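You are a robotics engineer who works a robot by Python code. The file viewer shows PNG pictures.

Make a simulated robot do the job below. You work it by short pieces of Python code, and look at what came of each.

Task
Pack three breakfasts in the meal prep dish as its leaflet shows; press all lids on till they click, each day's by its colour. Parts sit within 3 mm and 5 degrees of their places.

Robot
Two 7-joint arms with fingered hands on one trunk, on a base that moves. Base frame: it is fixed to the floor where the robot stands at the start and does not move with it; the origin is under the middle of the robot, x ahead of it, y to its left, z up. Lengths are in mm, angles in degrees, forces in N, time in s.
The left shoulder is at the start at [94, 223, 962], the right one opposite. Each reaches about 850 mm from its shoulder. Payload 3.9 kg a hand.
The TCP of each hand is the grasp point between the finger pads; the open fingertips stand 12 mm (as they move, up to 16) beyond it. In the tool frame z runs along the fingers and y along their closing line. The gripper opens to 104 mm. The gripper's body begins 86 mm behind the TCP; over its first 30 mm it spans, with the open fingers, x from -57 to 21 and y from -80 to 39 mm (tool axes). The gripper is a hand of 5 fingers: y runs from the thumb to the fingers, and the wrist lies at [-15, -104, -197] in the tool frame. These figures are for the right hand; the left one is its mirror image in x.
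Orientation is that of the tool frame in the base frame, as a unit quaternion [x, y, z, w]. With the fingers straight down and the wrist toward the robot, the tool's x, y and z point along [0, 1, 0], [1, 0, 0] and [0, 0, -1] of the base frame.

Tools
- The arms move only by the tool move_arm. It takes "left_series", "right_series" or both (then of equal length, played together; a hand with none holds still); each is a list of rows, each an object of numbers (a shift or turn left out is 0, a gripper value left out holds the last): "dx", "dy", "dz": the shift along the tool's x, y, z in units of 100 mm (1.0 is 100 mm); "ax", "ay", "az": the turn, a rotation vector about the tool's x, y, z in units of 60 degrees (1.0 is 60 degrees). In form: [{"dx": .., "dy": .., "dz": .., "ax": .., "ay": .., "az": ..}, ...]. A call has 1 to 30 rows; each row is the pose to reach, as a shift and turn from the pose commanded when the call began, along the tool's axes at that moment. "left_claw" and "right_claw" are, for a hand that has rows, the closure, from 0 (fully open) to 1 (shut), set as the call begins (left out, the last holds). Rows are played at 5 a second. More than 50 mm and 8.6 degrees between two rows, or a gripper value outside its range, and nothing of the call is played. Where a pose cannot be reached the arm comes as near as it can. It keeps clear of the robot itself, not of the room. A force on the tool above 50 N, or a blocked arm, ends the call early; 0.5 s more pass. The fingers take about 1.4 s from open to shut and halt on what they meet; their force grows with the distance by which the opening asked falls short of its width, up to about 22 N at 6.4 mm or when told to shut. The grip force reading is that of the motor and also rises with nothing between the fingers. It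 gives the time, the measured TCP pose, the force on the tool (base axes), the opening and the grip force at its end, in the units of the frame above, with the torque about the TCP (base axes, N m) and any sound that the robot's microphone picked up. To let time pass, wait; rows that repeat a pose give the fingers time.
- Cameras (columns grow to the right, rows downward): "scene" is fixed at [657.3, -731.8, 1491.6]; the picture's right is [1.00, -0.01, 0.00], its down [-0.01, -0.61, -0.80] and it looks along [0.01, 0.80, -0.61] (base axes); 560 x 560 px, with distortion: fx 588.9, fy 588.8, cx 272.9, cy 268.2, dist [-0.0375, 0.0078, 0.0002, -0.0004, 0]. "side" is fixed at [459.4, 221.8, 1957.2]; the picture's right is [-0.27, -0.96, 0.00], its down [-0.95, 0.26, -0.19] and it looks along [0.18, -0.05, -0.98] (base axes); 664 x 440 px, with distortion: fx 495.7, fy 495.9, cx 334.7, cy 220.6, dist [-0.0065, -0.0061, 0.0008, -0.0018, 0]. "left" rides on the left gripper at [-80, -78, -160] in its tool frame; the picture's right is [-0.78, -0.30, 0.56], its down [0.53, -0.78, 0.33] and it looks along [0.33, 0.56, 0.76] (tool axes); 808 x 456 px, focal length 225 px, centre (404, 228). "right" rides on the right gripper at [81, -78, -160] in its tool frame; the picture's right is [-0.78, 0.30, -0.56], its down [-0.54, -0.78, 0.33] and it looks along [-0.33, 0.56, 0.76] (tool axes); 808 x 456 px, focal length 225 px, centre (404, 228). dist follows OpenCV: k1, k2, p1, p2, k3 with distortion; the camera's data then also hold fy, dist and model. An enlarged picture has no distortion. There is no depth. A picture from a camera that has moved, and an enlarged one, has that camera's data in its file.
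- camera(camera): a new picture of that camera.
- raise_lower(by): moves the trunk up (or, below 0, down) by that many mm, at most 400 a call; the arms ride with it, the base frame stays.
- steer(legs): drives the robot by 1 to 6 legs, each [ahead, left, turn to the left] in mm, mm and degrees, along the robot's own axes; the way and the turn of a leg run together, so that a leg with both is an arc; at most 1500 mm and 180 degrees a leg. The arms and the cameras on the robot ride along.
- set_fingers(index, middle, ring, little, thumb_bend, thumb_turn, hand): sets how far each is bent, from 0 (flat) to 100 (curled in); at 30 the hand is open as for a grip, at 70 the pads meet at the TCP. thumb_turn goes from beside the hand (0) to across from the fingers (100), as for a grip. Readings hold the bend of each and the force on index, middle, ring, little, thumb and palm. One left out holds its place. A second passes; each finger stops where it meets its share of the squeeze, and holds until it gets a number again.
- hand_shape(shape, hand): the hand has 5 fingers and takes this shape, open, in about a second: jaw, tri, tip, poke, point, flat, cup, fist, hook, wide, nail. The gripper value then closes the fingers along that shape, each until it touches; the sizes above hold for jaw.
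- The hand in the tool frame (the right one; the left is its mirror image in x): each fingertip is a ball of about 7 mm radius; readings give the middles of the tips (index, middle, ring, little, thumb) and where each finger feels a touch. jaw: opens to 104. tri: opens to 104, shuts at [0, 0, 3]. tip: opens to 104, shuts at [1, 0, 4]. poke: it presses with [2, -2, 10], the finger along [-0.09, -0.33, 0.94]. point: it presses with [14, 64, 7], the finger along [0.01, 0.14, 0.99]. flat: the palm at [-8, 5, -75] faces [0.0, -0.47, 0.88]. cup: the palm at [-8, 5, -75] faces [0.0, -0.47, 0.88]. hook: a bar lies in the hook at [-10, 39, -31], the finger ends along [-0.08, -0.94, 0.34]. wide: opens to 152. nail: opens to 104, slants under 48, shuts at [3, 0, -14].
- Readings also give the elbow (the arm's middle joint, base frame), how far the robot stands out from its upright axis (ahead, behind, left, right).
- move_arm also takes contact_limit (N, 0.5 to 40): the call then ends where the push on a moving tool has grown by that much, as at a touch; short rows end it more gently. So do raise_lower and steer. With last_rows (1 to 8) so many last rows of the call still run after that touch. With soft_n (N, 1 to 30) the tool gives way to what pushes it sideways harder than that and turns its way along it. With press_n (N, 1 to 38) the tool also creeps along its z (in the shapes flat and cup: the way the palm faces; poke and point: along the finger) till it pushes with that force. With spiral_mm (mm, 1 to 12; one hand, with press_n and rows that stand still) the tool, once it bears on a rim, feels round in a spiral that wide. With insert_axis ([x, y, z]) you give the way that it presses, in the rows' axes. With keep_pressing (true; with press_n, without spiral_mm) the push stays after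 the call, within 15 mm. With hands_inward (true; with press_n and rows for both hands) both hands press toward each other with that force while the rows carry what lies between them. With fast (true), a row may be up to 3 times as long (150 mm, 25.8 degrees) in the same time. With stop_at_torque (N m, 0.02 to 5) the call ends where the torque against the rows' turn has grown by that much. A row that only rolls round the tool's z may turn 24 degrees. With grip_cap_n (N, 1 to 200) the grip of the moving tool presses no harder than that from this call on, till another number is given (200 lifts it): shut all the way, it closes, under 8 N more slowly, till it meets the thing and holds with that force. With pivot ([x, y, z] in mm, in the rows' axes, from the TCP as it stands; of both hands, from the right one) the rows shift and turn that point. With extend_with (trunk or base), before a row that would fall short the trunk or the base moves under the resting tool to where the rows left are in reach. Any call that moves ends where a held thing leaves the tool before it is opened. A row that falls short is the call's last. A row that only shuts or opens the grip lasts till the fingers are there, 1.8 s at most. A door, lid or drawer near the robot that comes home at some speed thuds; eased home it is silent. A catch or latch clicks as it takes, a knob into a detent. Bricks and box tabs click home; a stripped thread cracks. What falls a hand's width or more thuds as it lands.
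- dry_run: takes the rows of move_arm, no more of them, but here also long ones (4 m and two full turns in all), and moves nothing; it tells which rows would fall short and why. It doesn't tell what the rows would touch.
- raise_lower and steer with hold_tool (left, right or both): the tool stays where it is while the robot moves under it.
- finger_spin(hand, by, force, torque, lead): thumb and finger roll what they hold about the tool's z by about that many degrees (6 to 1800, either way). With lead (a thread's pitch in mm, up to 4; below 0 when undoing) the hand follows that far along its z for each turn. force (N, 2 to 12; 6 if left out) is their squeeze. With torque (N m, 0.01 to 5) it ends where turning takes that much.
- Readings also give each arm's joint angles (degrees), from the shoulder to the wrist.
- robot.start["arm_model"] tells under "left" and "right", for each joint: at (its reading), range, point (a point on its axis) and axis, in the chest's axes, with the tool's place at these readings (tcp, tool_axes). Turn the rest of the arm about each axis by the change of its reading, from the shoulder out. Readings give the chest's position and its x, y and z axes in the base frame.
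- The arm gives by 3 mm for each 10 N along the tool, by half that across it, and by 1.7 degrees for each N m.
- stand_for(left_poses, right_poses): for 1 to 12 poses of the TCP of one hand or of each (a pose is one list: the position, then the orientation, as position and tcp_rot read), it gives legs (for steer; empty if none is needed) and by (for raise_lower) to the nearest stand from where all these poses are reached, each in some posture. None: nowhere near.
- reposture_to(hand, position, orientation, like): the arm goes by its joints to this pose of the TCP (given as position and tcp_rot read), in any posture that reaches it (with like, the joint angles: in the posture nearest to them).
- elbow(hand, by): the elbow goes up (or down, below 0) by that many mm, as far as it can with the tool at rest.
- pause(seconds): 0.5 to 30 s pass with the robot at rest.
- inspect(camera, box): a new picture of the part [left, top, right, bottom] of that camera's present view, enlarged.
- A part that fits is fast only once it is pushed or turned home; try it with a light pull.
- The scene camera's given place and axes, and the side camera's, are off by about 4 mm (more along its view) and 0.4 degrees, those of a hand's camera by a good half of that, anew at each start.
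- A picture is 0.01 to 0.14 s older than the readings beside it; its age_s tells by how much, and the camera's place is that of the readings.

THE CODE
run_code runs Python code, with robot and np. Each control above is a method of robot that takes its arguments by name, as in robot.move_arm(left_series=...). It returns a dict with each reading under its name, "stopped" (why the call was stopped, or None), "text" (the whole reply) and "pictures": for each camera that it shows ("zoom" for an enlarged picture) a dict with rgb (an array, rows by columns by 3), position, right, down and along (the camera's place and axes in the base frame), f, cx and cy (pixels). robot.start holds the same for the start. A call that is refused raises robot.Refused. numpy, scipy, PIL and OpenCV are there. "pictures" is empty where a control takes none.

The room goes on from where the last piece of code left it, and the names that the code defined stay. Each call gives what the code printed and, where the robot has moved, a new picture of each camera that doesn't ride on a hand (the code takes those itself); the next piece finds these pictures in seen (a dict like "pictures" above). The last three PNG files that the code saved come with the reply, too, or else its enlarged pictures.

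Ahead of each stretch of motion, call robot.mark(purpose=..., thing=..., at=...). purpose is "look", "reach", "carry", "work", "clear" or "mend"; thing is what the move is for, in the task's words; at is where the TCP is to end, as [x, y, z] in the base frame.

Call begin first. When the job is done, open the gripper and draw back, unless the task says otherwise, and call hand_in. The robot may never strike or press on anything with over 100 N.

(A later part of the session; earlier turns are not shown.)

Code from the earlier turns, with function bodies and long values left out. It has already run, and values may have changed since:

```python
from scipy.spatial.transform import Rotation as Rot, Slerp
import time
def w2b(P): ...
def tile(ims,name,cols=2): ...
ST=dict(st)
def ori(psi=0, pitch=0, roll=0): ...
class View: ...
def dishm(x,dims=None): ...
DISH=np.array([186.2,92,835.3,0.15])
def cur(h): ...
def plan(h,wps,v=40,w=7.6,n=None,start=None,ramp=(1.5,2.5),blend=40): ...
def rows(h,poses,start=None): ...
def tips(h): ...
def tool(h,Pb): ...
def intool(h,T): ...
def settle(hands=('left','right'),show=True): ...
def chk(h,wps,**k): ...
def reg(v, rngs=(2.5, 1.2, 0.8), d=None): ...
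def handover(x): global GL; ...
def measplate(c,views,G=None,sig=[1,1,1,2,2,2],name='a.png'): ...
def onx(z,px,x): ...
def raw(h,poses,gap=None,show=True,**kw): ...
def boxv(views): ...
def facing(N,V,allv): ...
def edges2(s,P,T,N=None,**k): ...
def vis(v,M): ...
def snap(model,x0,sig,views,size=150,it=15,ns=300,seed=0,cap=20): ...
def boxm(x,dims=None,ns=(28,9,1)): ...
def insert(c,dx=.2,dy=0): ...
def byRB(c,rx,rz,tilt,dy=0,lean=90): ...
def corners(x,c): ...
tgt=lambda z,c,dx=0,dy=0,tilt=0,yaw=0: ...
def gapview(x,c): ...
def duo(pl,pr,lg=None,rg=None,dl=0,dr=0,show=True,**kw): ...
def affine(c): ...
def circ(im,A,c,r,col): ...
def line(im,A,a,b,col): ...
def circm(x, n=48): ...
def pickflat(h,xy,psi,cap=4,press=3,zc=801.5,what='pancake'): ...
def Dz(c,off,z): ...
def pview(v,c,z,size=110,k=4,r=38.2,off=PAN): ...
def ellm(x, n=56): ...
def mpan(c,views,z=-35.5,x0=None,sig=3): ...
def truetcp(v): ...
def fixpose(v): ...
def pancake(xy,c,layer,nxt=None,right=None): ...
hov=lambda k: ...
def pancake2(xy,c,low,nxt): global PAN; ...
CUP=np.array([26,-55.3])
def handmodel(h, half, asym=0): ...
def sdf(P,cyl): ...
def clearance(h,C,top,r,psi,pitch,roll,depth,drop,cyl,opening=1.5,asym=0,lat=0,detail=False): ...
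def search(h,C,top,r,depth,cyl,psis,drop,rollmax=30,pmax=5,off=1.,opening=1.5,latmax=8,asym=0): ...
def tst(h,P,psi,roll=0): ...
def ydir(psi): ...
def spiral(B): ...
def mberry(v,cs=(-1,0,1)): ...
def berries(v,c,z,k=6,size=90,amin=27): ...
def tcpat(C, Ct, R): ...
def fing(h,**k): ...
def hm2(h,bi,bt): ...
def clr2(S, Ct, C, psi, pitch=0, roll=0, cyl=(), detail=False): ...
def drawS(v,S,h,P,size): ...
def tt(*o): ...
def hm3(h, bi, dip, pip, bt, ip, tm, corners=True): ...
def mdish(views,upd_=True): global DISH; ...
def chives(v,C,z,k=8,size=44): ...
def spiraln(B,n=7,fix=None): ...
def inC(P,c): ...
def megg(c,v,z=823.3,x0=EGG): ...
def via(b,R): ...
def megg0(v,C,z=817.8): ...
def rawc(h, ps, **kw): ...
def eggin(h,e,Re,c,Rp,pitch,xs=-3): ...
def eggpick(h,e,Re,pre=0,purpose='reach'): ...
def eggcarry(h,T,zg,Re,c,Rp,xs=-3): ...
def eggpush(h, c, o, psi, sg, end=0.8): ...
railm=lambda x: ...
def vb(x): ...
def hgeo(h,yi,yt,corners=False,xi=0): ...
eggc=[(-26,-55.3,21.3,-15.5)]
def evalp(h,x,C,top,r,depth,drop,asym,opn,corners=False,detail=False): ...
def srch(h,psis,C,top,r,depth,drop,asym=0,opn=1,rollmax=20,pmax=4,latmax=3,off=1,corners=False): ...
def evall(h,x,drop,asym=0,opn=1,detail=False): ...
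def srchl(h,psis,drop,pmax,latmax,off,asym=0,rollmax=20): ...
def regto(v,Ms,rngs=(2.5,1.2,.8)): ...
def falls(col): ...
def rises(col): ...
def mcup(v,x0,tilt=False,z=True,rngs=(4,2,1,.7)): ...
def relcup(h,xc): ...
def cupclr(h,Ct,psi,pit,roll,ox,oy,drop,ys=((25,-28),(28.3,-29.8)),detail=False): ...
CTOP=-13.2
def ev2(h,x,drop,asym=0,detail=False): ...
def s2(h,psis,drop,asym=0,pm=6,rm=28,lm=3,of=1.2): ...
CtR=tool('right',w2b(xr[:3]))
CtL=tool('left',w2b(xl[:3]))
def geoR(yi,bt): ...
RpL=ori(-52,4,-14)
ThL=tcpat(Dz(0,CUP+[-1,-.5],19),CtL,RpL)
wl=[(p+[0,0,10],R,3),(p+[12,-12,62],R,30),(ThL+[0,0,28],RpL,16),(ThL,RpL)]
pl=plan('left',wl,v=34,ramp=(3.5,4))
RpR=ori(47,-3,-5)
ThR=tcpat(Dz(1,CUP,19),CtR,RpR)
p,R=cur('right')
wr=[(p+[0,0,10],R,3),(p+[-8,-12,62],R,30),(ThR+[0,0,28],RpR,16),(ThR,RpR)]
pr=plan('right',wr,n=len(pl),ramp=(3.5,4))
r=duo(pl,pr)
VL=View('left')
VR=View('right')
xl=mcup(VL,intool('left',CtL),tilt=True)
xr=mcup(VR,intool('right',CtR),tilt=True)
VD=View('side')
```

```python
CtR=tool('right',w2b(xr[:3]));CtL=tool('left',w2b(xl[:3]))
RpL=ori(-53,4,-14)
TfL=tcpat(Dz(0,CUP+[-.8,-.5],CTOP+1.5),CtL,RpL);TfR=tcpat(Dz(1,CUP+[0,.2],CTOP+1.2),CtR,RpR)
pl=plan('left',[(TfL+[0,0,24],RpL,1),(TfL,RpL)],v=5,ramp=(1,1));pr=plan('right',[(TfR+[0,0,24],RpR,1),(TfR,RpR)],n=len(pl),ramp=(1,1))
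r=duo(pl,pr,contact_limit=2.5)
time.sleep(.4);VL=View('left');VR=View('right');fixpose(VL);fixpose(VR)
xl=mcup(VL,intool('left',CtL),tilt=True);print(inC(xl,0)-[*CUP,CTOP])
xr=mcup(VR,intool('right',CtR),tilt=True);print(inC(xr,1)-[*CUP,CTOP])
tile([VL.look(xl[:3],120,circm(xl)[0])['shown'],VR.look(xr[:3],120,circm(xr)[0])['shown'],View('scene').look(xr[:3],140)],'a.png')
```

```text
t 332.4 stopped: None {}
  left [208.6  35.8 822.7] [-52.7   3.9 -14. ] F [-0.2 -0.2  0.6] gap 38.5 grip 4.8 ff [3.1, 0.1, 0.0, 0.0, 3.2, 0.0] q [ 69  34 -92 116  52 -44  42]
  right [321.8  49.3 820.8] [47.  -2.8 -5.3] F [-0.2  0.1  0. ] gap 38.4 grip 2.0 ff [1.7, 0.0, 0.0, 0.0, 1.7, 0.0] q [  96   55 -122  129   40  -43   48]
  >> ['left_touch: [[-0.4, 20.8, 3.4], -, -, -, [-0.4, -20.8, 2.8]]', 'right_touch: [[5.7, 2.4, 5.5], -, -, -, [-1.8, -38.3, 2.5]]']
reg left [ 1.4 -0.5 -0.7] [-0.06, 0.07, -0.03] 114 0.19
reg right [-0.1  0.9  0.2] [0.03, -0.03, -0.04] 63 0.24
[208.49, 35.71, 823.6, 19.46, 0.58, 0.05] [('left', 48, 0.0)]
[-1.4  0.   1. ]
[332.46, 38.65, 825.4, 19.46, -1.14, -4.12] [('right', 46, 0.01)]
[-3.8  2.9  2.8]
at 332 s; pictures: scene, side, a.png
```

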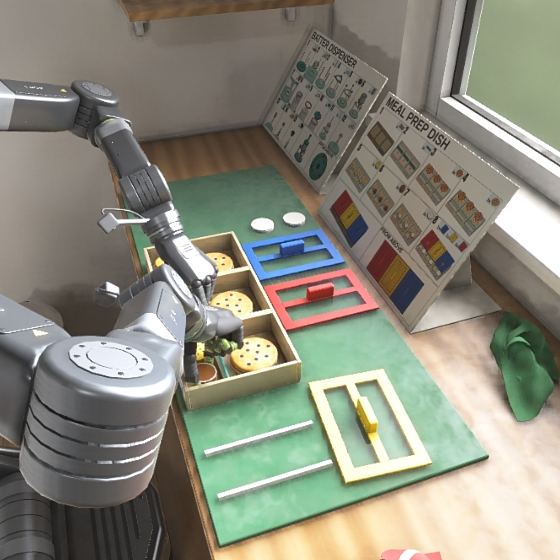

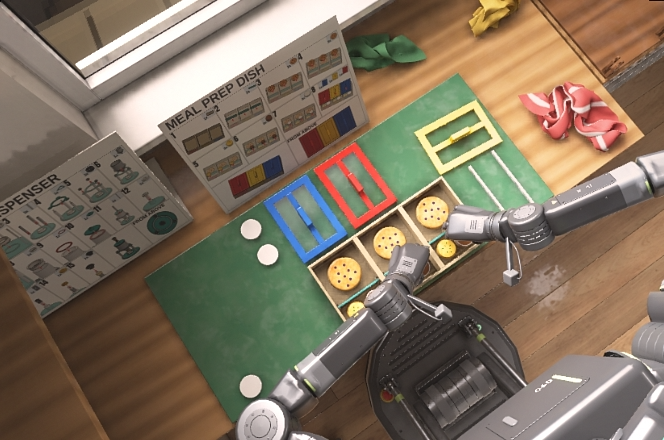

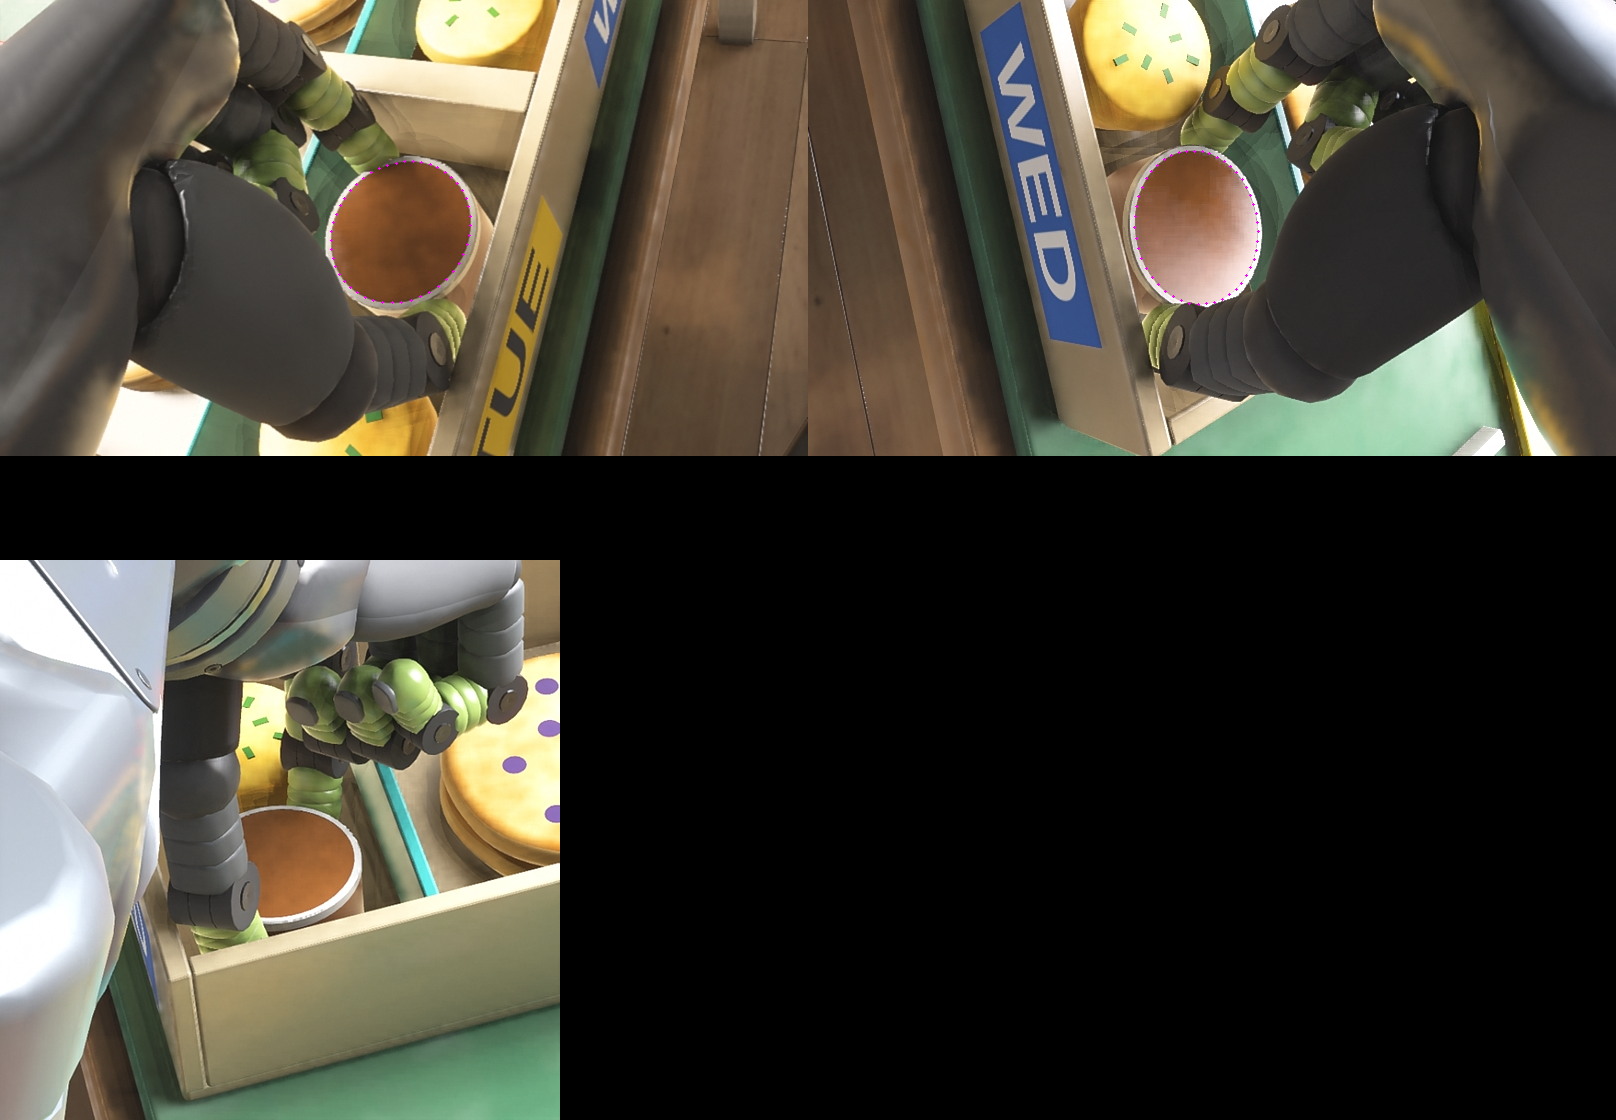

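```python
VS=View('scene');VD=View('side');mdish([VD,VS]);VL=View('left');VR=View('right');fixpose(VL);fixpose(VR)
print(ST['right_fingertips'],ST['right_bend'],inC(tips('right'),1)[[0,4]])
def cupinfo(x,c):
    n=Rot.from_rotvec(np.radians([x[4],x[5],0])).apply([0,0,1]);t=inC(x[:3],c)-[*CUP,CTOP];print('top',t,'base',t[:2]-26*n[:2],'tilt',np.round(x[4:6],1));return t
for vs in([VR,VS],[VS],[VR]): xr=mcup(vs,xr,tilt=True,rngs=(2,1,.7));cupinfo(xr,1)
xl=mcup(VL,xl,tilt=True);cupinfo(xl,0);megg(1,VD)
tile([VR.look(Dz(1,[45,-75],-5),60),VS.look(Dz(1,[45,-75],-5),70)],'a.png')
```

```text
[183.89, 90.95, 835.8, 0.03] [('side', 185, 0.11), ('scene', 164, 0.19)]
dish moved by [-0.01, -0.01, 0.0, -0.0]
reg left [ 1.4 -0.6 -0.6] [-0.0, 0.04, -0.06] 114 0.2
reg right [-0.2  0.8  0.1] [0.03, -0.03, -0.04] 61 0.26
[[6.9, 9.8, 4.9], [-7.9, -3.2, -46.9], [-25.0, -7.3, -54.8], [-37.1, -8.5, -61.2], [-1.6, -43.4, 2.0]] [67.0, 93.0, 95.0, 96.0, 46.0, 100.0] [[ -0.8 -38.5 -19.3]
 [ 43.3 -68.7 -12.8]]
[332.59, 39.68, 823.59, 19.46, -0.05, -3.7] [('right', 41, 0.09), ('scene', 17, 0.43)]
top [-3.6  3.9  1. ] base [-1.9  3.9] tilt [-0.1 -3.7]
[304.04, 43.0, 792.68, 19.46, 7.76, 1.2] [('scene', 23, 0.08)]
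top [-32.2   7.3 -29.9] base [-32.7  10.8] tilt [7.8 1.2]
[303.38, 42.53, 794.93, 19.46, -3.82, -0.26] [('right', 19, 0.17)]
top [-32.8   6.8 -27.7] base [-32.7   5.1] tilt [-3.8 -0.3]
[208.44, 35.68, 823.82, 19.46, 0.54, 0.24] [('left', 48, 0.0)]
top [-1.5  0.   1.2] base [-1.6  0.3] tilt [0.5 0.2]
egg 1 side 7 [0.04, 0.41] rms 0.17
at 332 s; pictures: a.png
```

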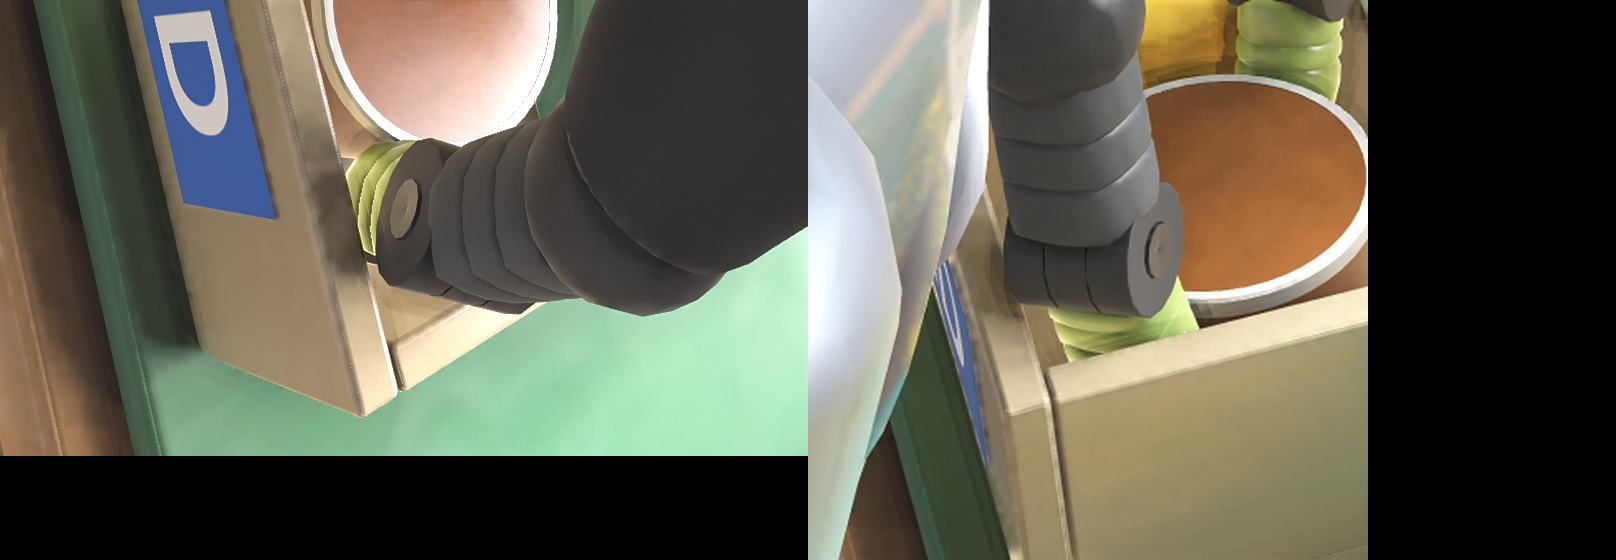

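```python
p,R=cur('right');pr=[(p+np.array(d),R) for d in([.3,-.5,1.2],[1.1,-1.8,1.4],[1.9,-3.0,1.0],[2.1,-3.2,0],[2.1,-3.2,0])]
p,R=cur('left');pl=[(p+np.array([.8,-.2,-1.1])*s,R) for s in(.2,.4,.7,1,1)]
r=duo(pl,pr,contact_limit=2.5)
time.sleep(.4);VL=View('left');VR=View('right');VS=View('scene');fixpose(VL);fixpose(VR)
xl=mcup(VL,intool('left',CtL),tilt=True);cupinfo(xl,0)
xr=mcup(VR,Dz(1,CUP+[-1.5,.3],CTOP+1.5),tilt=True);cupinfo(xr,1);print(ST['right_fingertips'],inC(tips('right'),1)[[0,4]])
tile([VL.look(xl[:3],120,circm(xl)[0])['shown'],VR.look(xr[:3],120,circm(xr)[0])['shown'],VS.look(xr[:3],90,circm(xr)[0])['shown']],'a.png')
```

```text
t 333.7 stopped: stopped in row 4 (right hand): the held thing left the tool; the commanded pose is now the measured one {}
  left [208.6  35.8 823.2] [-52.7   3.9 -14. ] F [-0.2 -0.2 -0.4] gap 38.5 grip 4.2 ff [3.2, 0.0, 0.1, 0.0, 3.1, 0.0] q [ 69  34 -92 116  52 -44  42]
  right [323.1  46.6 823.6] [46.8 -3.  -5.2] F [-0.6  0.2  0.2] gap 38.1 grip 3.8 ff [3.0, 0.1, 0.1, 0.1, 3.7, 0.0] q [  96   56 -122  130   40  -43   48]
  >> ['left_touch: [[0.2, 19.9, 3.5], -, -, -, [-0.4, -21.3, 2.9]]', 'right_touch: [[5.0, 1.8, 3.9], -, -, -, [-2.3, -42.6, 1.9]]', 'stopped in row 4 (right hand): the held thing left the tool; the commanded pose is now the measured one']
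reg left [ 1.4 -0.5 -0.6] [-0.05, 0.05, -0.06] 117 0.11
reg right [ 0.  -0.5 -1.2] [-0.07, 0.09, 0.0] 101 0.22
[208.61, 35.76, 824.06, 19.46, 0.68, 0.04] [('left', 48, 0.0)]
top [-1.3  0.1  1.5] base [-1.3  0.4] tilt [0.7 0. ]
[336.64, 32.64, 825.12, 19.46, 0.1, -0.22] [('right', 40, 0.01)]
top [ 0.4 -3.1  2.5] base [ 0.5 -3.1] tilt [ 0.1 -0.2]
[[5.9, 6.8, 4.1], [-7.9, -3.2, -46.9], [-25.0, -7.3, -54.8], [-37.1, -8.5, -61.2], [-2.1, -46.1, 2.7]] [[  4.4 -44.3 -18.7]
 [ 48.1 -74.8 -13.8]]
at 334 s; pictures: scene, side, a.png
```

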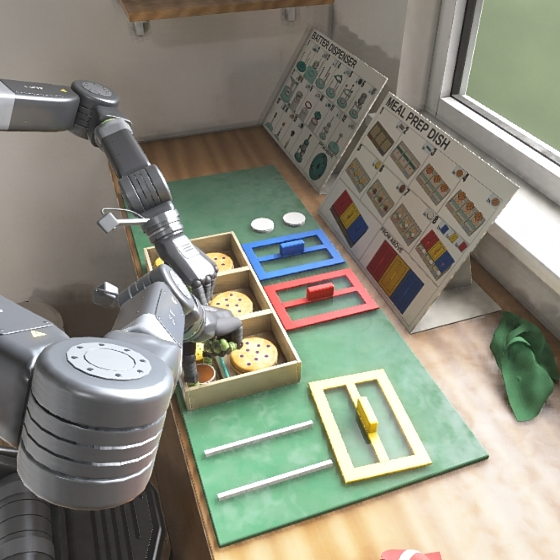

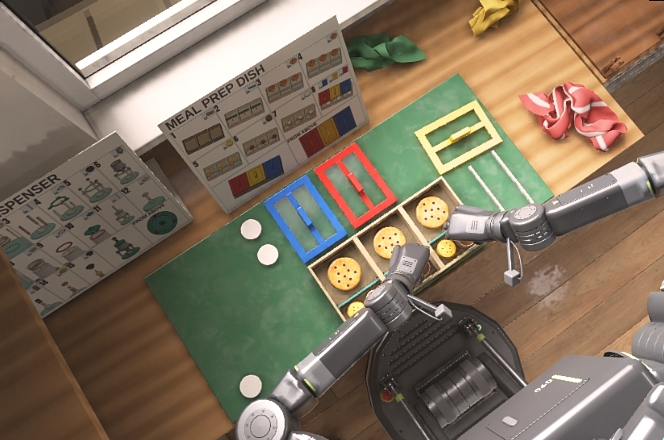

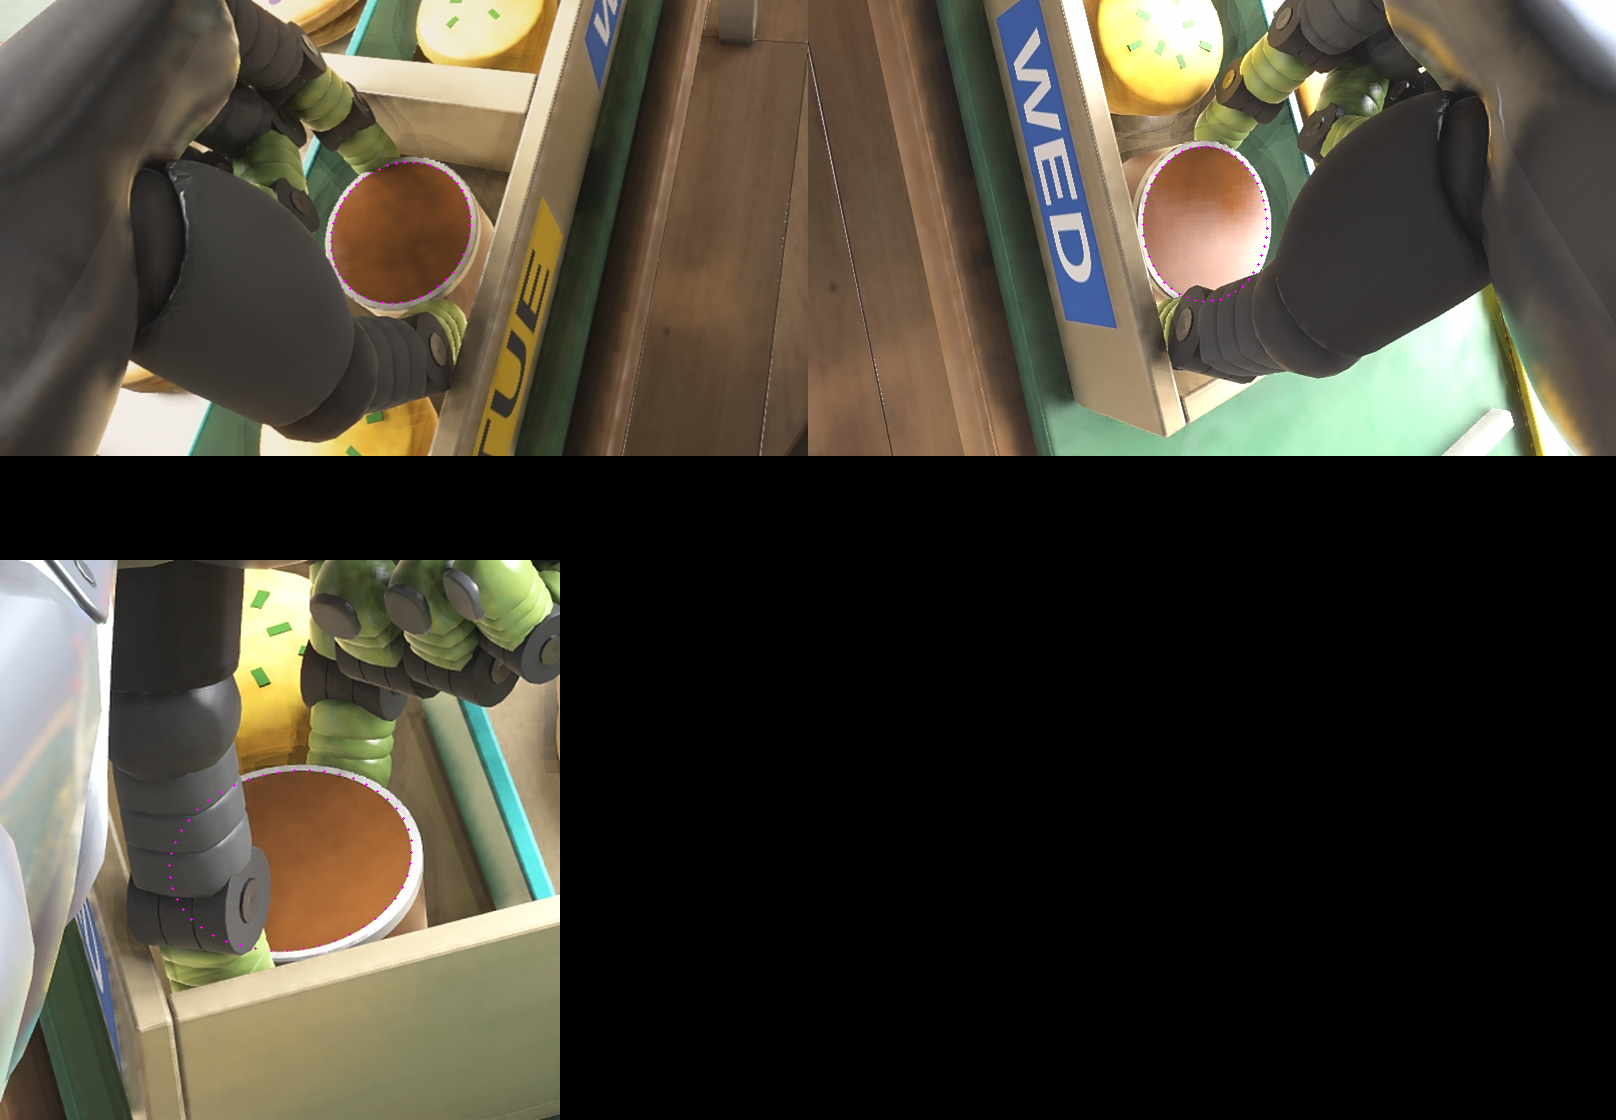

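```python
p,R=cur('right');pr=[(p+np.array([-.2,2.9,-1.2])*s,R) for s in(.35,.7,1,1)]
p,R=cur('left');pl=[(p+np.array([.8,-.2,-1.2])*s,R) for s in(.35,.7,1,1)]
r=duo(pl,pr)
time.sleep(.4);VL=View('left');VR=View('right');VS=View('scene');fixpose(VL);fixpose(VR)
xl=mcup(VL,intool('left',CtL),tilt=True);cupinfo(xl,0)
xr=mcup(VR,Dz(1,CUP+[0,0],CTOP+1.5),tilt=True);cupinfo(xr,1);print(ST['right_fingertips'],inC(tips('right'),1)[[0,4]])
tile([VL.look(xl[:3],120,circm(xl)[0])['shown'],VS.look(xr[:3],90,circm(xr)[0])['shown']],'a.png')
```

```text
t 334.8 stopped: stopped in row 4 (right hand): the held thing left the tool; the commanded pose is now the measured one {}
  left [208.8  35.5 823. ] [-52.7   3.9 -14. ] F [ 0.4 -0.3 -0.2] gap 38.2 grip 4.1 ff [3.3, 0.0, 0.0, 0.1, 3.3, 0.0] q [ 69  34 -92 116  52 -44  42]
  right [322.8  48.5 822.1] [46.8 -2.9 -5.3] F [-1.  -1.1  0.1] gap 40.6 grip 0.6 ff [0.3, 0.1, 0.0, 0.1, 0.5, 0.0] q [  96   55 -122  129   40  -43   48]
  >> ['left_touch: [[-0.3, 21.0, 2.8], -, -, -, [0.2, -21.4, 3.0]]', 'right_touch: [-, -, -, -, [-5.5, -47.5, 3.4]]', 'stopped in row 4 (right hand): the held thing left the tool; the commanded pose is now the measured one']
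reg left [ 1.4 -0.5 -0.7] [-0.06, 0.07, -0.04] 114 0.14
reg right [0.2 0.3 0.3] [0.03, -0.02, -0.02] 61 0.25
[208.58, 35.35, 823.98, 19.46, 0.46, 0.11] [('left', 48, 0.0)]
top [-1.3 -0.3  1.4] base [-1.4 -0.1] tilt [0.5 0.1]
[333.75, 36.59, 825.2, 19.46, -0.03, -0.44] [('right', 42, 0.01)]
top [-2.5  0.8  2.6] base [-2.3  0.8] tilt [-0.  -0.4]
[[8.5, 9.0, 3.9], [-7.9, -3.2, -46.9], [-25.0, -7.3, -54.8], [-37.1, -8.5, -61.2], [-1.9, -46.1, 4.2]] [[ -0.9 -41.  -17.7]
 [ 46.2 -71.2 -14.1]]
at 335 s; pictures: scene, side, a.png
```

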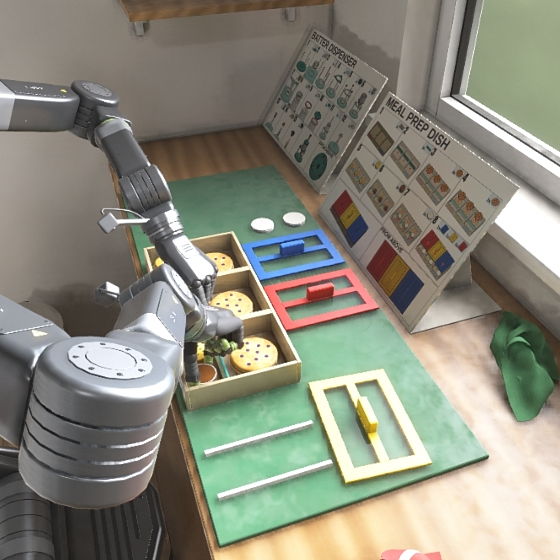

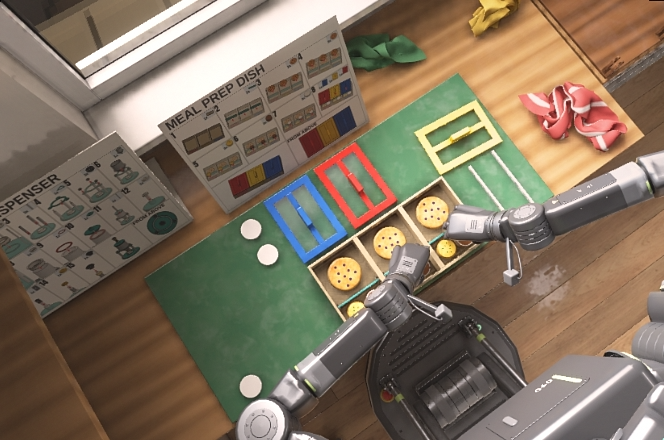

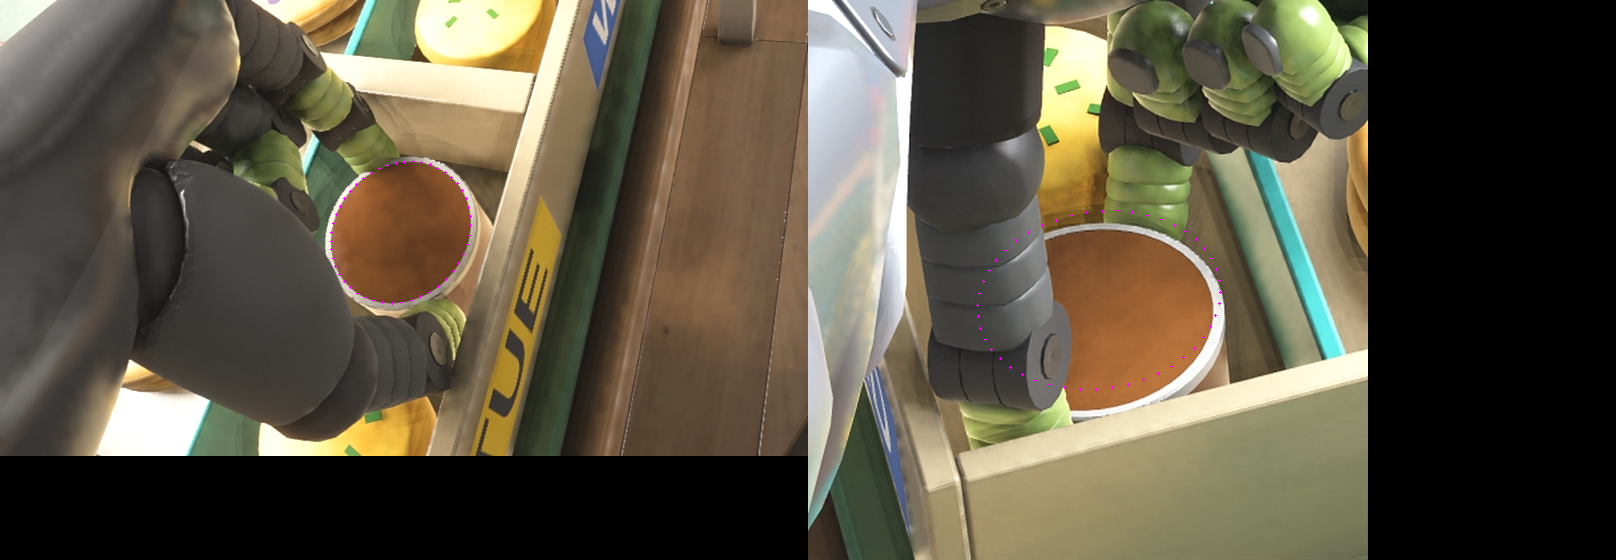

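```python
VS=View('scene');VD=View('side');VR=View('right');mdish([VD,VS])
x=mcup(VS,Dz(1,CUP+[-1,0],CTOP),z=False,rngs=(2.5,1.5,1,.7));cupinfo(x,1)
reg(VR,rngs=(3.5,2.5,1.2,.8));x2=mcup(VR,x,tilt=True,rngs=(2.5,1.5,1,.7));cupinfo(x2,1)
tile([VS.look(x[:3],90,circm(x)[0])['shown'],VD.look(x[:3],90,circm(x)[0])['shown'],VR.look(x[:3],220,np.r_[dishm(DISH)[0],circm(x)[0]])['shown']],'a.png')
```

```text
[183.9, 90.96, 835.8, 0.03] [('side', 177, 0.1), ('scene', 162, 0.2)]
dish moved by [0.01, 0.01, 0.0, -0.0]
[334.98, 34.87, 822.6, 19.46, 0.0, 0.0] [('scene', 31, 0.01)]
top [-1.2 -0.9 -0. ] base [-1.2 -0.9] tilt [0. 0.]
reg right [0.2 1.1 0.3] [0.02, 0.01, -0.02] 77 0.17
[333.5, 34.92, 826.14, 19.46, 1.23, 8.98] [('right', 36, 0.14)]
top [-2.7 -0.8  3.5] base [-6.8 -0.3] tilt [1.2 9. ]
at 335 s; pictures: a.png
```

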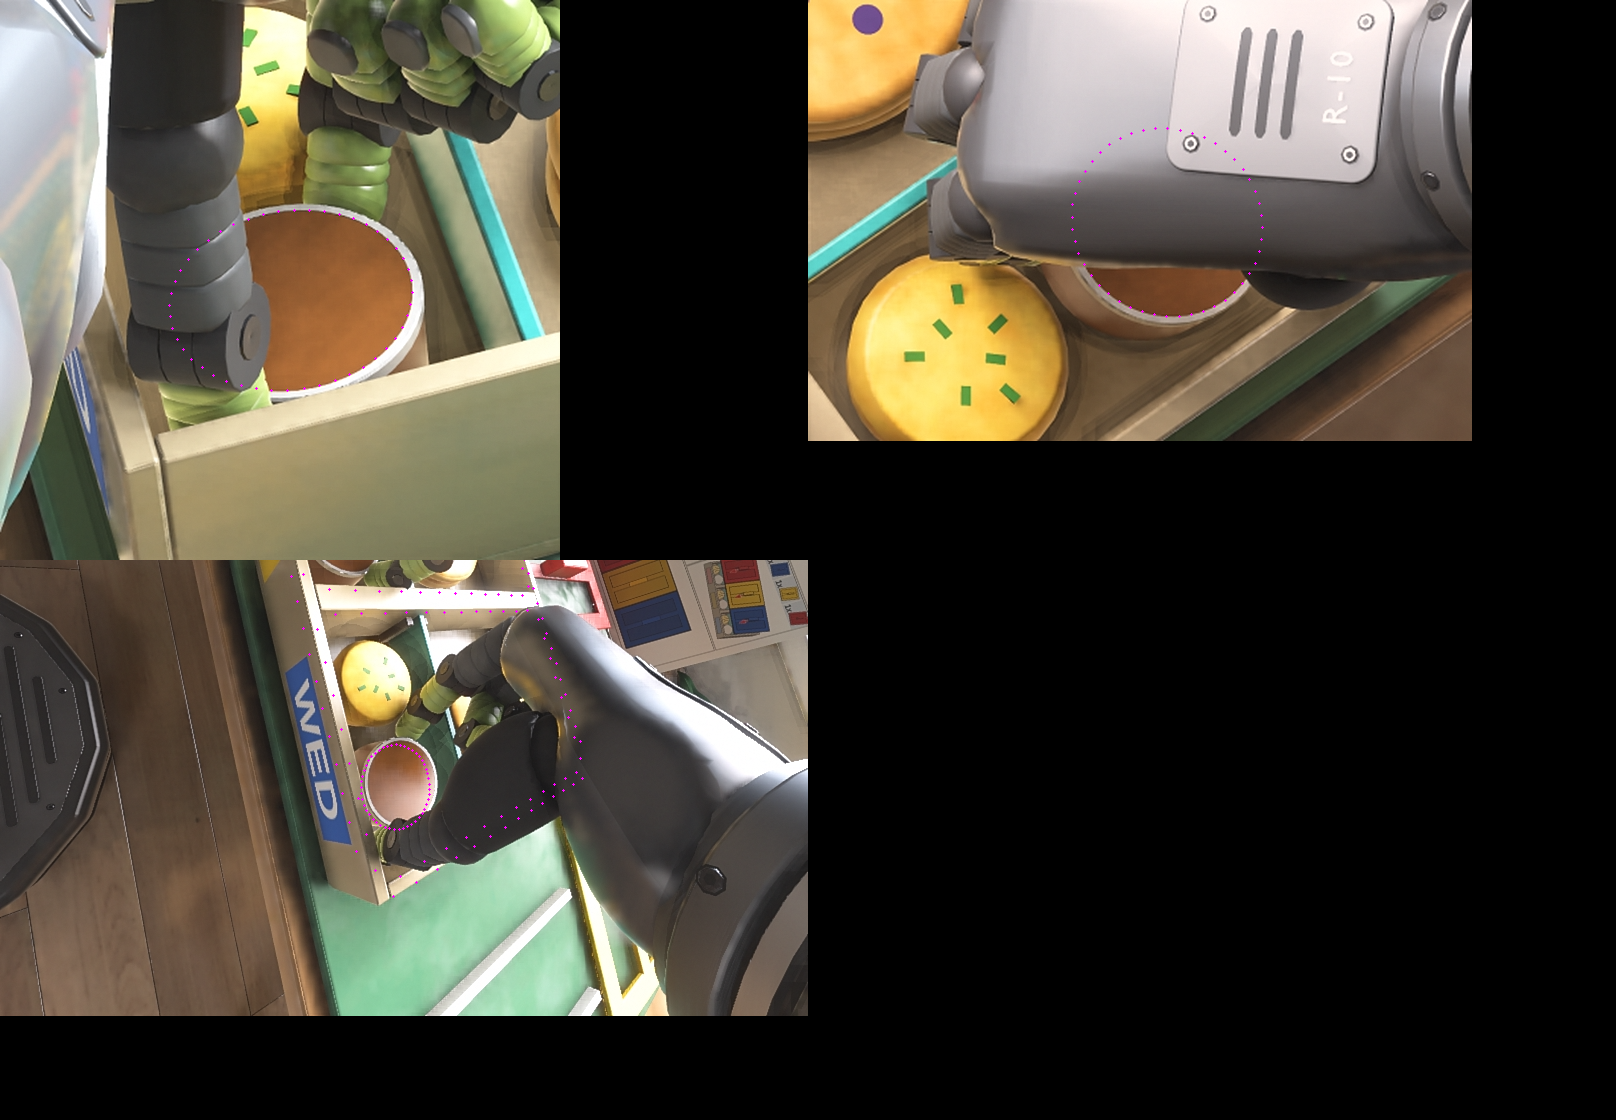

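```python
p,R=cur('right')
robot.mark(purpose='clear',thing='syrup cup, now in WED',at=list(w2b([480,-15,890])))
r=fing('right',index=67,thumb_bend=41.3)
x=mcup(View('scene'),x,z=False,rngs=(2.5,1.5,1,.7));cupinfo(x,1)
settle(('right',));p,R=cur('right')
wr=[(p+[0,0,16],R,3),(p+[0,0,52],R,22),([480,-15,890],ori(60))];chk('right',wr)
pr=plan('right',wr,v=30,ramp=(3,3))
VL=View('left');fixpose(VL);p,R=cur('left');pl=[(p+np.array([.9,.1,-1.3])*s,R) for s in(.35,.7,1,1)]
r=duo(pl,pr)
time.sleep(.4);VL=View('left');VS=View('scene');VD=View('side');mdish([VD,VS]);fixpose(VL)
x=mcup([VS,VD],x,tilt=True,rngs=(2.5,1.5,1,.7));cupinfo(x,1);megg(1,VD)
xl=mcup([VL,VS],intool('left',CtL),tilt=True);cupinfo(xl,0)
tile([VL.look(xl[:3],120,circm(xl)[0])['shown'],VS.look(xl[:3],120,circm(xl)[0])['shown']],'a.png')
```

```text
t 335.8 right bend [67.0, 93.0, 95.0, 96.0, 43.0, 100.0] ff [0.0, 0.0, 0.1, 0.0, 0.4, 0.1] gap 41.6 tips [6.3, 10.4, 4.4] [-2.7, -45.6, 3.9] touch [None, None, None, None, [-7.1, -50.1, 2.7]] None
[335.12, 35.62, 822.6, 19.46, 0.0, 0.0] [('scene', 35, 0.01)]
top [-1.1 -0.1 -0. ] base [-1.1 -0.1] tilt [0. 0.]
  settled right [321.   49.5 823.1] [47.  -3.  -5.2]
right [(130, 14), (132, 12), (134, 10), (134, 10), (133, 11), (131, 13), (129, 15), (128, 16)] [ 104   96 -114  128  102  -49  -36] elbow [ 725.3 -313.7 1139.5]
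reg left [ 1.4 -0.6 -0.6] [-0.04, 0.06, -0.04] 112 0.14
t 339.2 stopped: None {}
  left [208.8  34.8 821.8] [-52.9   4.  -13.8] F [-0.3 -1.2  0.5] gap 38.1 grip 4.0 ff [4.0, 0.0, 0.0, 0.1, 3.5, 0.0] q [ 69  34 -92 116  51 -44  42]
  right [481.9 -14.7 888.6] [59.6  0.1 -0.1] F [-0.4 -0.6  0.7] gap 41.6 grip 0.0 ff [0.0, 0.0, 0.0, 0.0, 0.1, 0.1] q [ 112   98 -122  128  101  -50  -36]
  >> ['left_touch: [[-0.1, 19.5, 2.7], -, -, -, [0.1, -21.1, 3.6]]']
[183.91, 90.96, 835.8, 0.02] [('side', 187, 0.1), ('scene', 184, 0.2)]
dish moved by [0.02, -0.0, 0.0, -0.01]
reg left [ 0.8 -0.  -0.5] [0.03, -0.0, -0.08] 117 0.2
[334.32, 35.86, 824.74, 19.46, 0.57, 0.72] [('scene', 17, 0.36), ('side', 48, 0.07)]
top [-1.9  0.1  2.1] base [-2.2  0.4] tilt [0.6 0.7]
egg 1 side 7 [0.08, 0.41] rms 0.15
[209.01, 34.12, 823.76, 19.46, 0.64, 0.23] [('left', 48, 0.02), ('scene', 44, 0.09)]
top [-0.9 -1.5  1.2] base [-1.  -1.3] tilt [0.6 0.2]
at 339 s; pictures: scene, side, a.png
```

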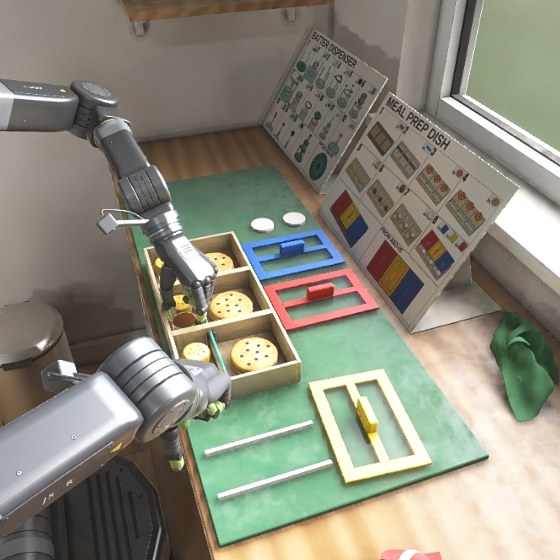

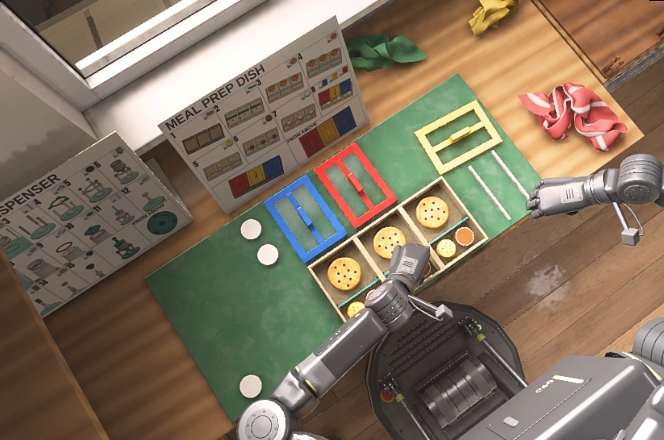

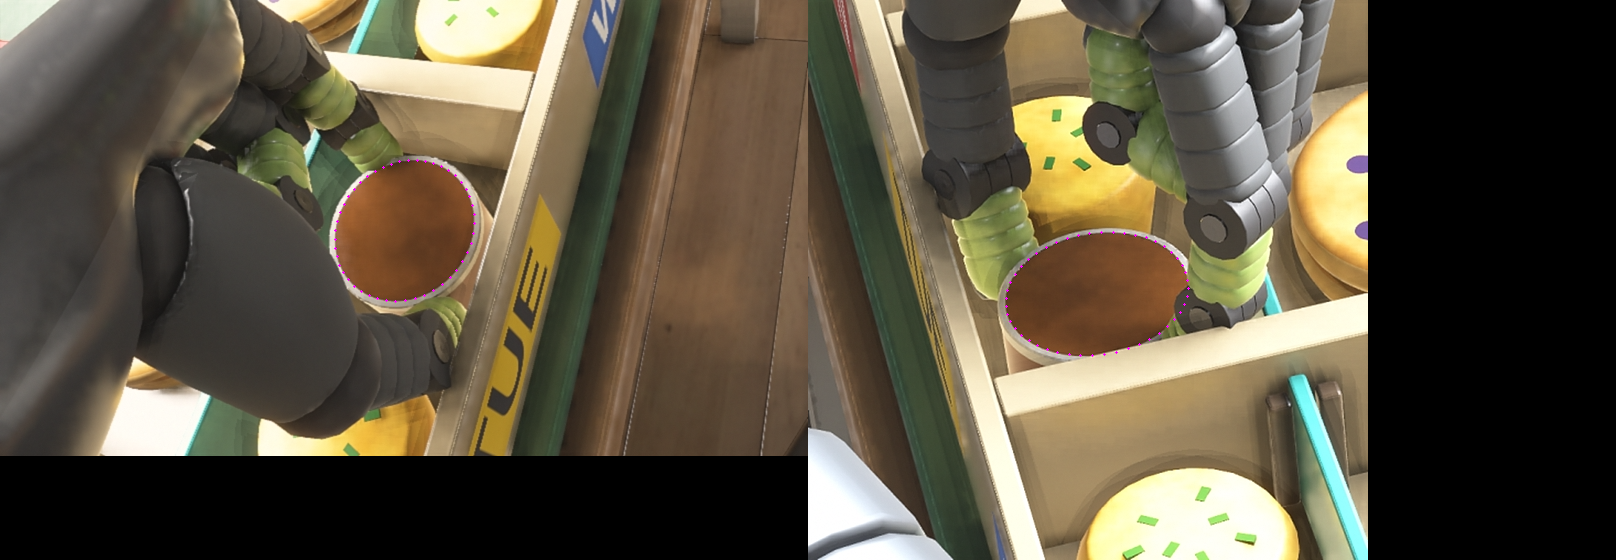

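```python
h='left';c=0;p,R=cur(h)
raw(h,[(p+np.array([0,1.7,1.3])*s,R) for s in(.5,1,1)])
time.sleep(.3);VL=View('left');VS=View('scene');fixpose(VL);xl=mcup([VL,VS],xl,tilt=True,rngs=(2.5,1.5,1,.7));t=cupinfo(xl,0)
assert abs(t[1])<1 and abs(t[0]+.8)<1,t
p,R=cur(h)
robot.mark(purpose='clear',thing='syrup cup, now in TUE',at=list(w2b(p+[0,0,30])))
r=raw(h,[(p+[0,0,z],R) for z in(0,0,1.5,4,9,18,30)],gap=43.5)
time.sleep(.3);VL=View('left');VS=View('scene');VD=View('side');mdish([VD,VS]);fixpose(VL);xl=mcup([VL,VS],Dz(c,CUP,CTOP),tilt=True);cupinfo(xl,0);megg(c,VS)
tile([VL.look(xl[:3],120,circm(xl)[0])['shown'],VS.look(xl[:3],130)],'a.png')
```

```text
t 340.1 stopped: None {}
  left [208.7  36.9 823.4] [-52.9   4.  -13.8] F [ 0.7 -0.1 -0.5] gap 38.1 grip 4.3 ff [4.2, 0.0, 0.0, 0.0, 3.5, 0.0] q [ 69  34 -92 115  52 -44  41]
  >> ['left_touch: [[0.5, 20.3, 3.3], -, -, -, [0.2, -21.5, 2.6]]']
reg left [-0.5  0.4 -0.1] [0.01, -0.03, -0.0] 121 0.19
[209.19, 36.18, 825.04, 19.46, 0.59, 0.3] [('left', 48, 0.01), ('scene', 44, 0.02)]
top [-0.7  0.5  2.4] base [-0.9  0.8] tilt [0.6 0.3]
t 343.3 stopped: None {}
  left [210.2  36.5 852.7] [-52.9   4.  -13.8] F [-0.6  0.7  0.3] gap 43.6 grip 0.1 ff [0.1, 0.0, 0.0, 0.0, 0.0, 0.1] q [ 72  34 -90 118  55 -47  42]
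[183.91, 90.95, 835.8, 0.02] [('side', 179, 0.1), ('scene', 182, 0.2)]
dish moved by [-0.0, -0.01, 0.0, -0.0]
reg left [ 0.5 -0.8 -0.1] [-0.03, 0.03, -0.06] 114 0.17
[207.87, 35.67, 822.52, 19.46, -0.17, -0.15] [('left', 39, 0.1), ('scene', 45, 0.01)]
top [-2.1  0.  -0.1] base [-2.  -0.1] tilt [-0.2 -0.1]
egg 0 scene 5 [-0.6, -0.09] rms 0.16
at 343 s; pictures: scene, side, a.png
```

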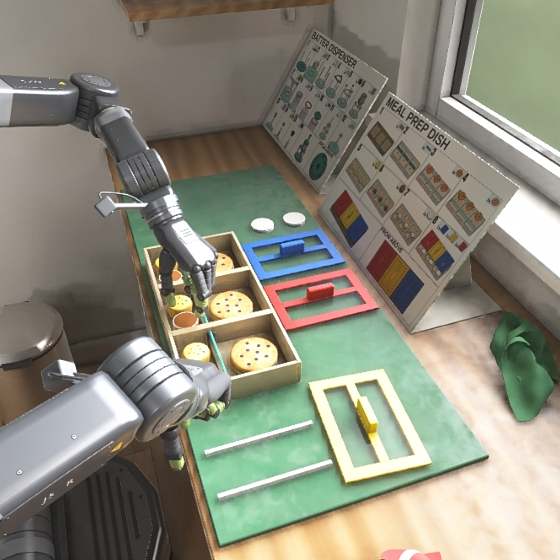

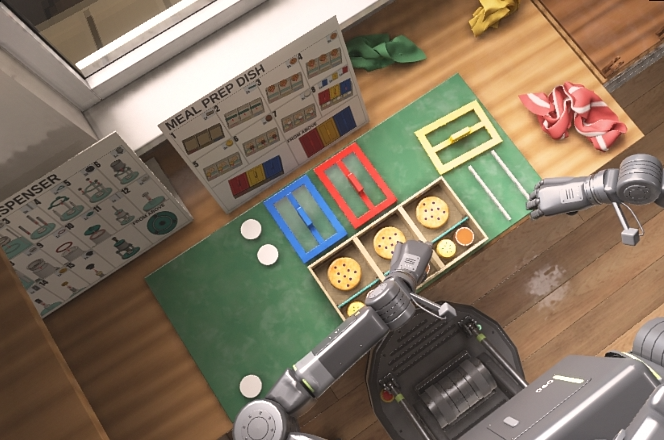

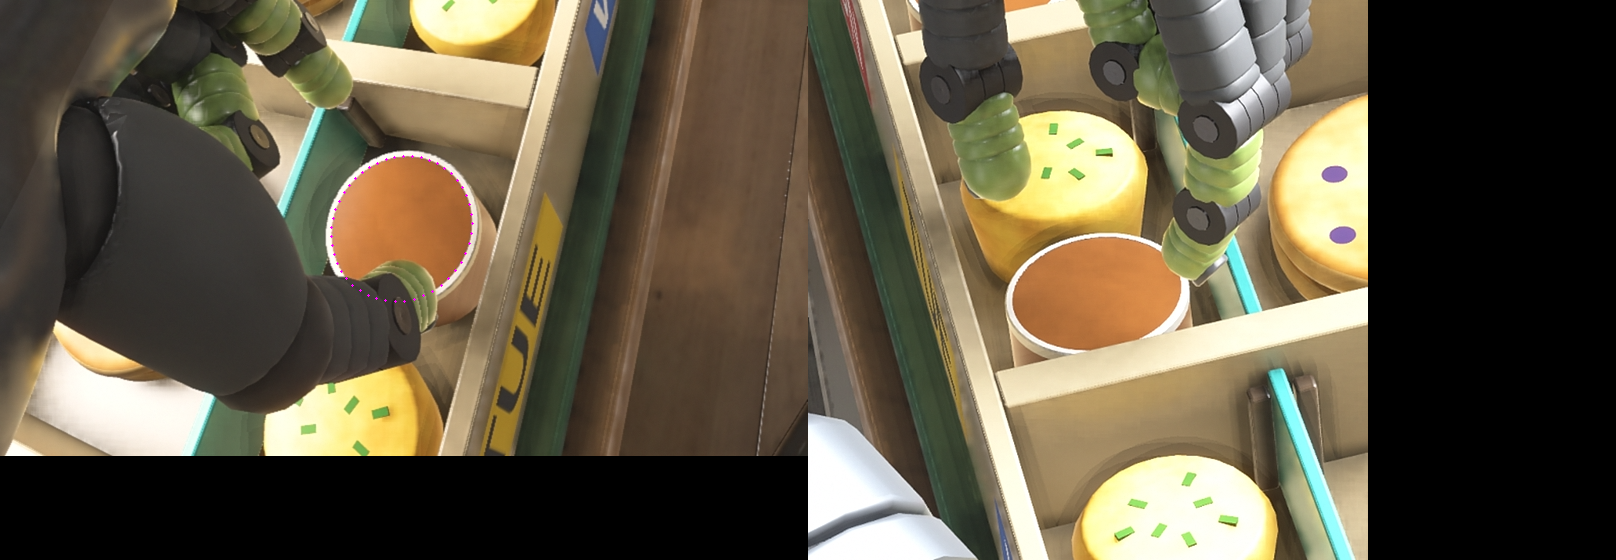

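```python
def evl(x,drop,o=(-1.5,-.5),detail=False):
    psi,pit,roll,lat=x;out=[]
    for yi,yt in((28,-31),(30.8,-32.6)):
        out.append(clr2(hgeo('left',yi,yt),np.array([lat,-.4,3.5]),[CUP[0]+o[0],CUP[1]+o[1],CTOP+8.5-1.6+drop],psi,pit,roll,[(-26,-55.3,20,-14.5)],detail))
    return out if detail else min(out)
for drop in(-3,-1.5,0):
  for pit,lat in((0,-1),(0,-3),(3,-3),(5,-3)):
    b=max((evl([ps,pit,ro,lat],drop),ps,ro) for ps in range(-58,-42,2) for ro in(-15,-10,-5,0));d=evl([b[1],pit,b[2],lat],drop,detail=True)
    print(drop,pit,lat,b[1:],d[0][0],d[1][0],d[1][1][:3])
```

```text
-3 0 -1 (-48, -15) -0.3 -1.1 [(17, 2, -1.1), (1, 4, -0.7), (16, 2, -0.7)]
-3 0 -3 (-50, -5) 0.9 -0.6 [(3, 1, -0.6), (1, 4, -0.6), (4, 1, -0.4)]
-3 3 -3 (-52, -10) 1.9 -0.0 [(0, 4, -0.0), (3, 1, 0.0), (1, 4, 0.1)]
-3 5 -3 (-52, -10) 1.0 0.2 [(25, 4, 0.2), (0, 4, 0.3), (18, 2, 0.4)]
-1.5 0 -1 (-50, -15) 1.0 -0.5 [(3, 1, -0.5), (1, 4, -0.2), (0, 4, -0.1)]
-1.5 0 -3 (-50, -10) 1.6 -0.0 [(1, 3, -0.0), (3, 1, 0.2), (1, 4, 0.2)]
-1.5 3 -3 (-52, -5) 1.5 0.3 [(3, 1, 0.3), (25, 4, 0.4), (2, 1, 0.4)]
-1.5 5 -3 (-52, -5) 1.0 0.3 [(25, 4, 0.3), (17, 2, 0.4), (18, 2, 0.5)]
0 0 -1 (-50, -15) 1.2 0.1 [(3, 1, 0.1), (2, 1, 0.3), (16, 2, 0.3)]
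0 0 -3 (-50, -10) 2.2 0.5 [(1, 3, 0.5), (0, 4, 0.6), (3, 1, 0.7)]
0 3 -3 (-50, -15) 1.6 0.7 [(25, 4, 0.7), (17, 2, 0.8), (1, 3, 0.9)]
0 5 -3 (-52, -5) 1.2 0.4 [(25, 4, 0.4), (17, 2, 0.5), (2, 1, 1.3)]
at 343 s; pictures: none, as the robot has not moved
```

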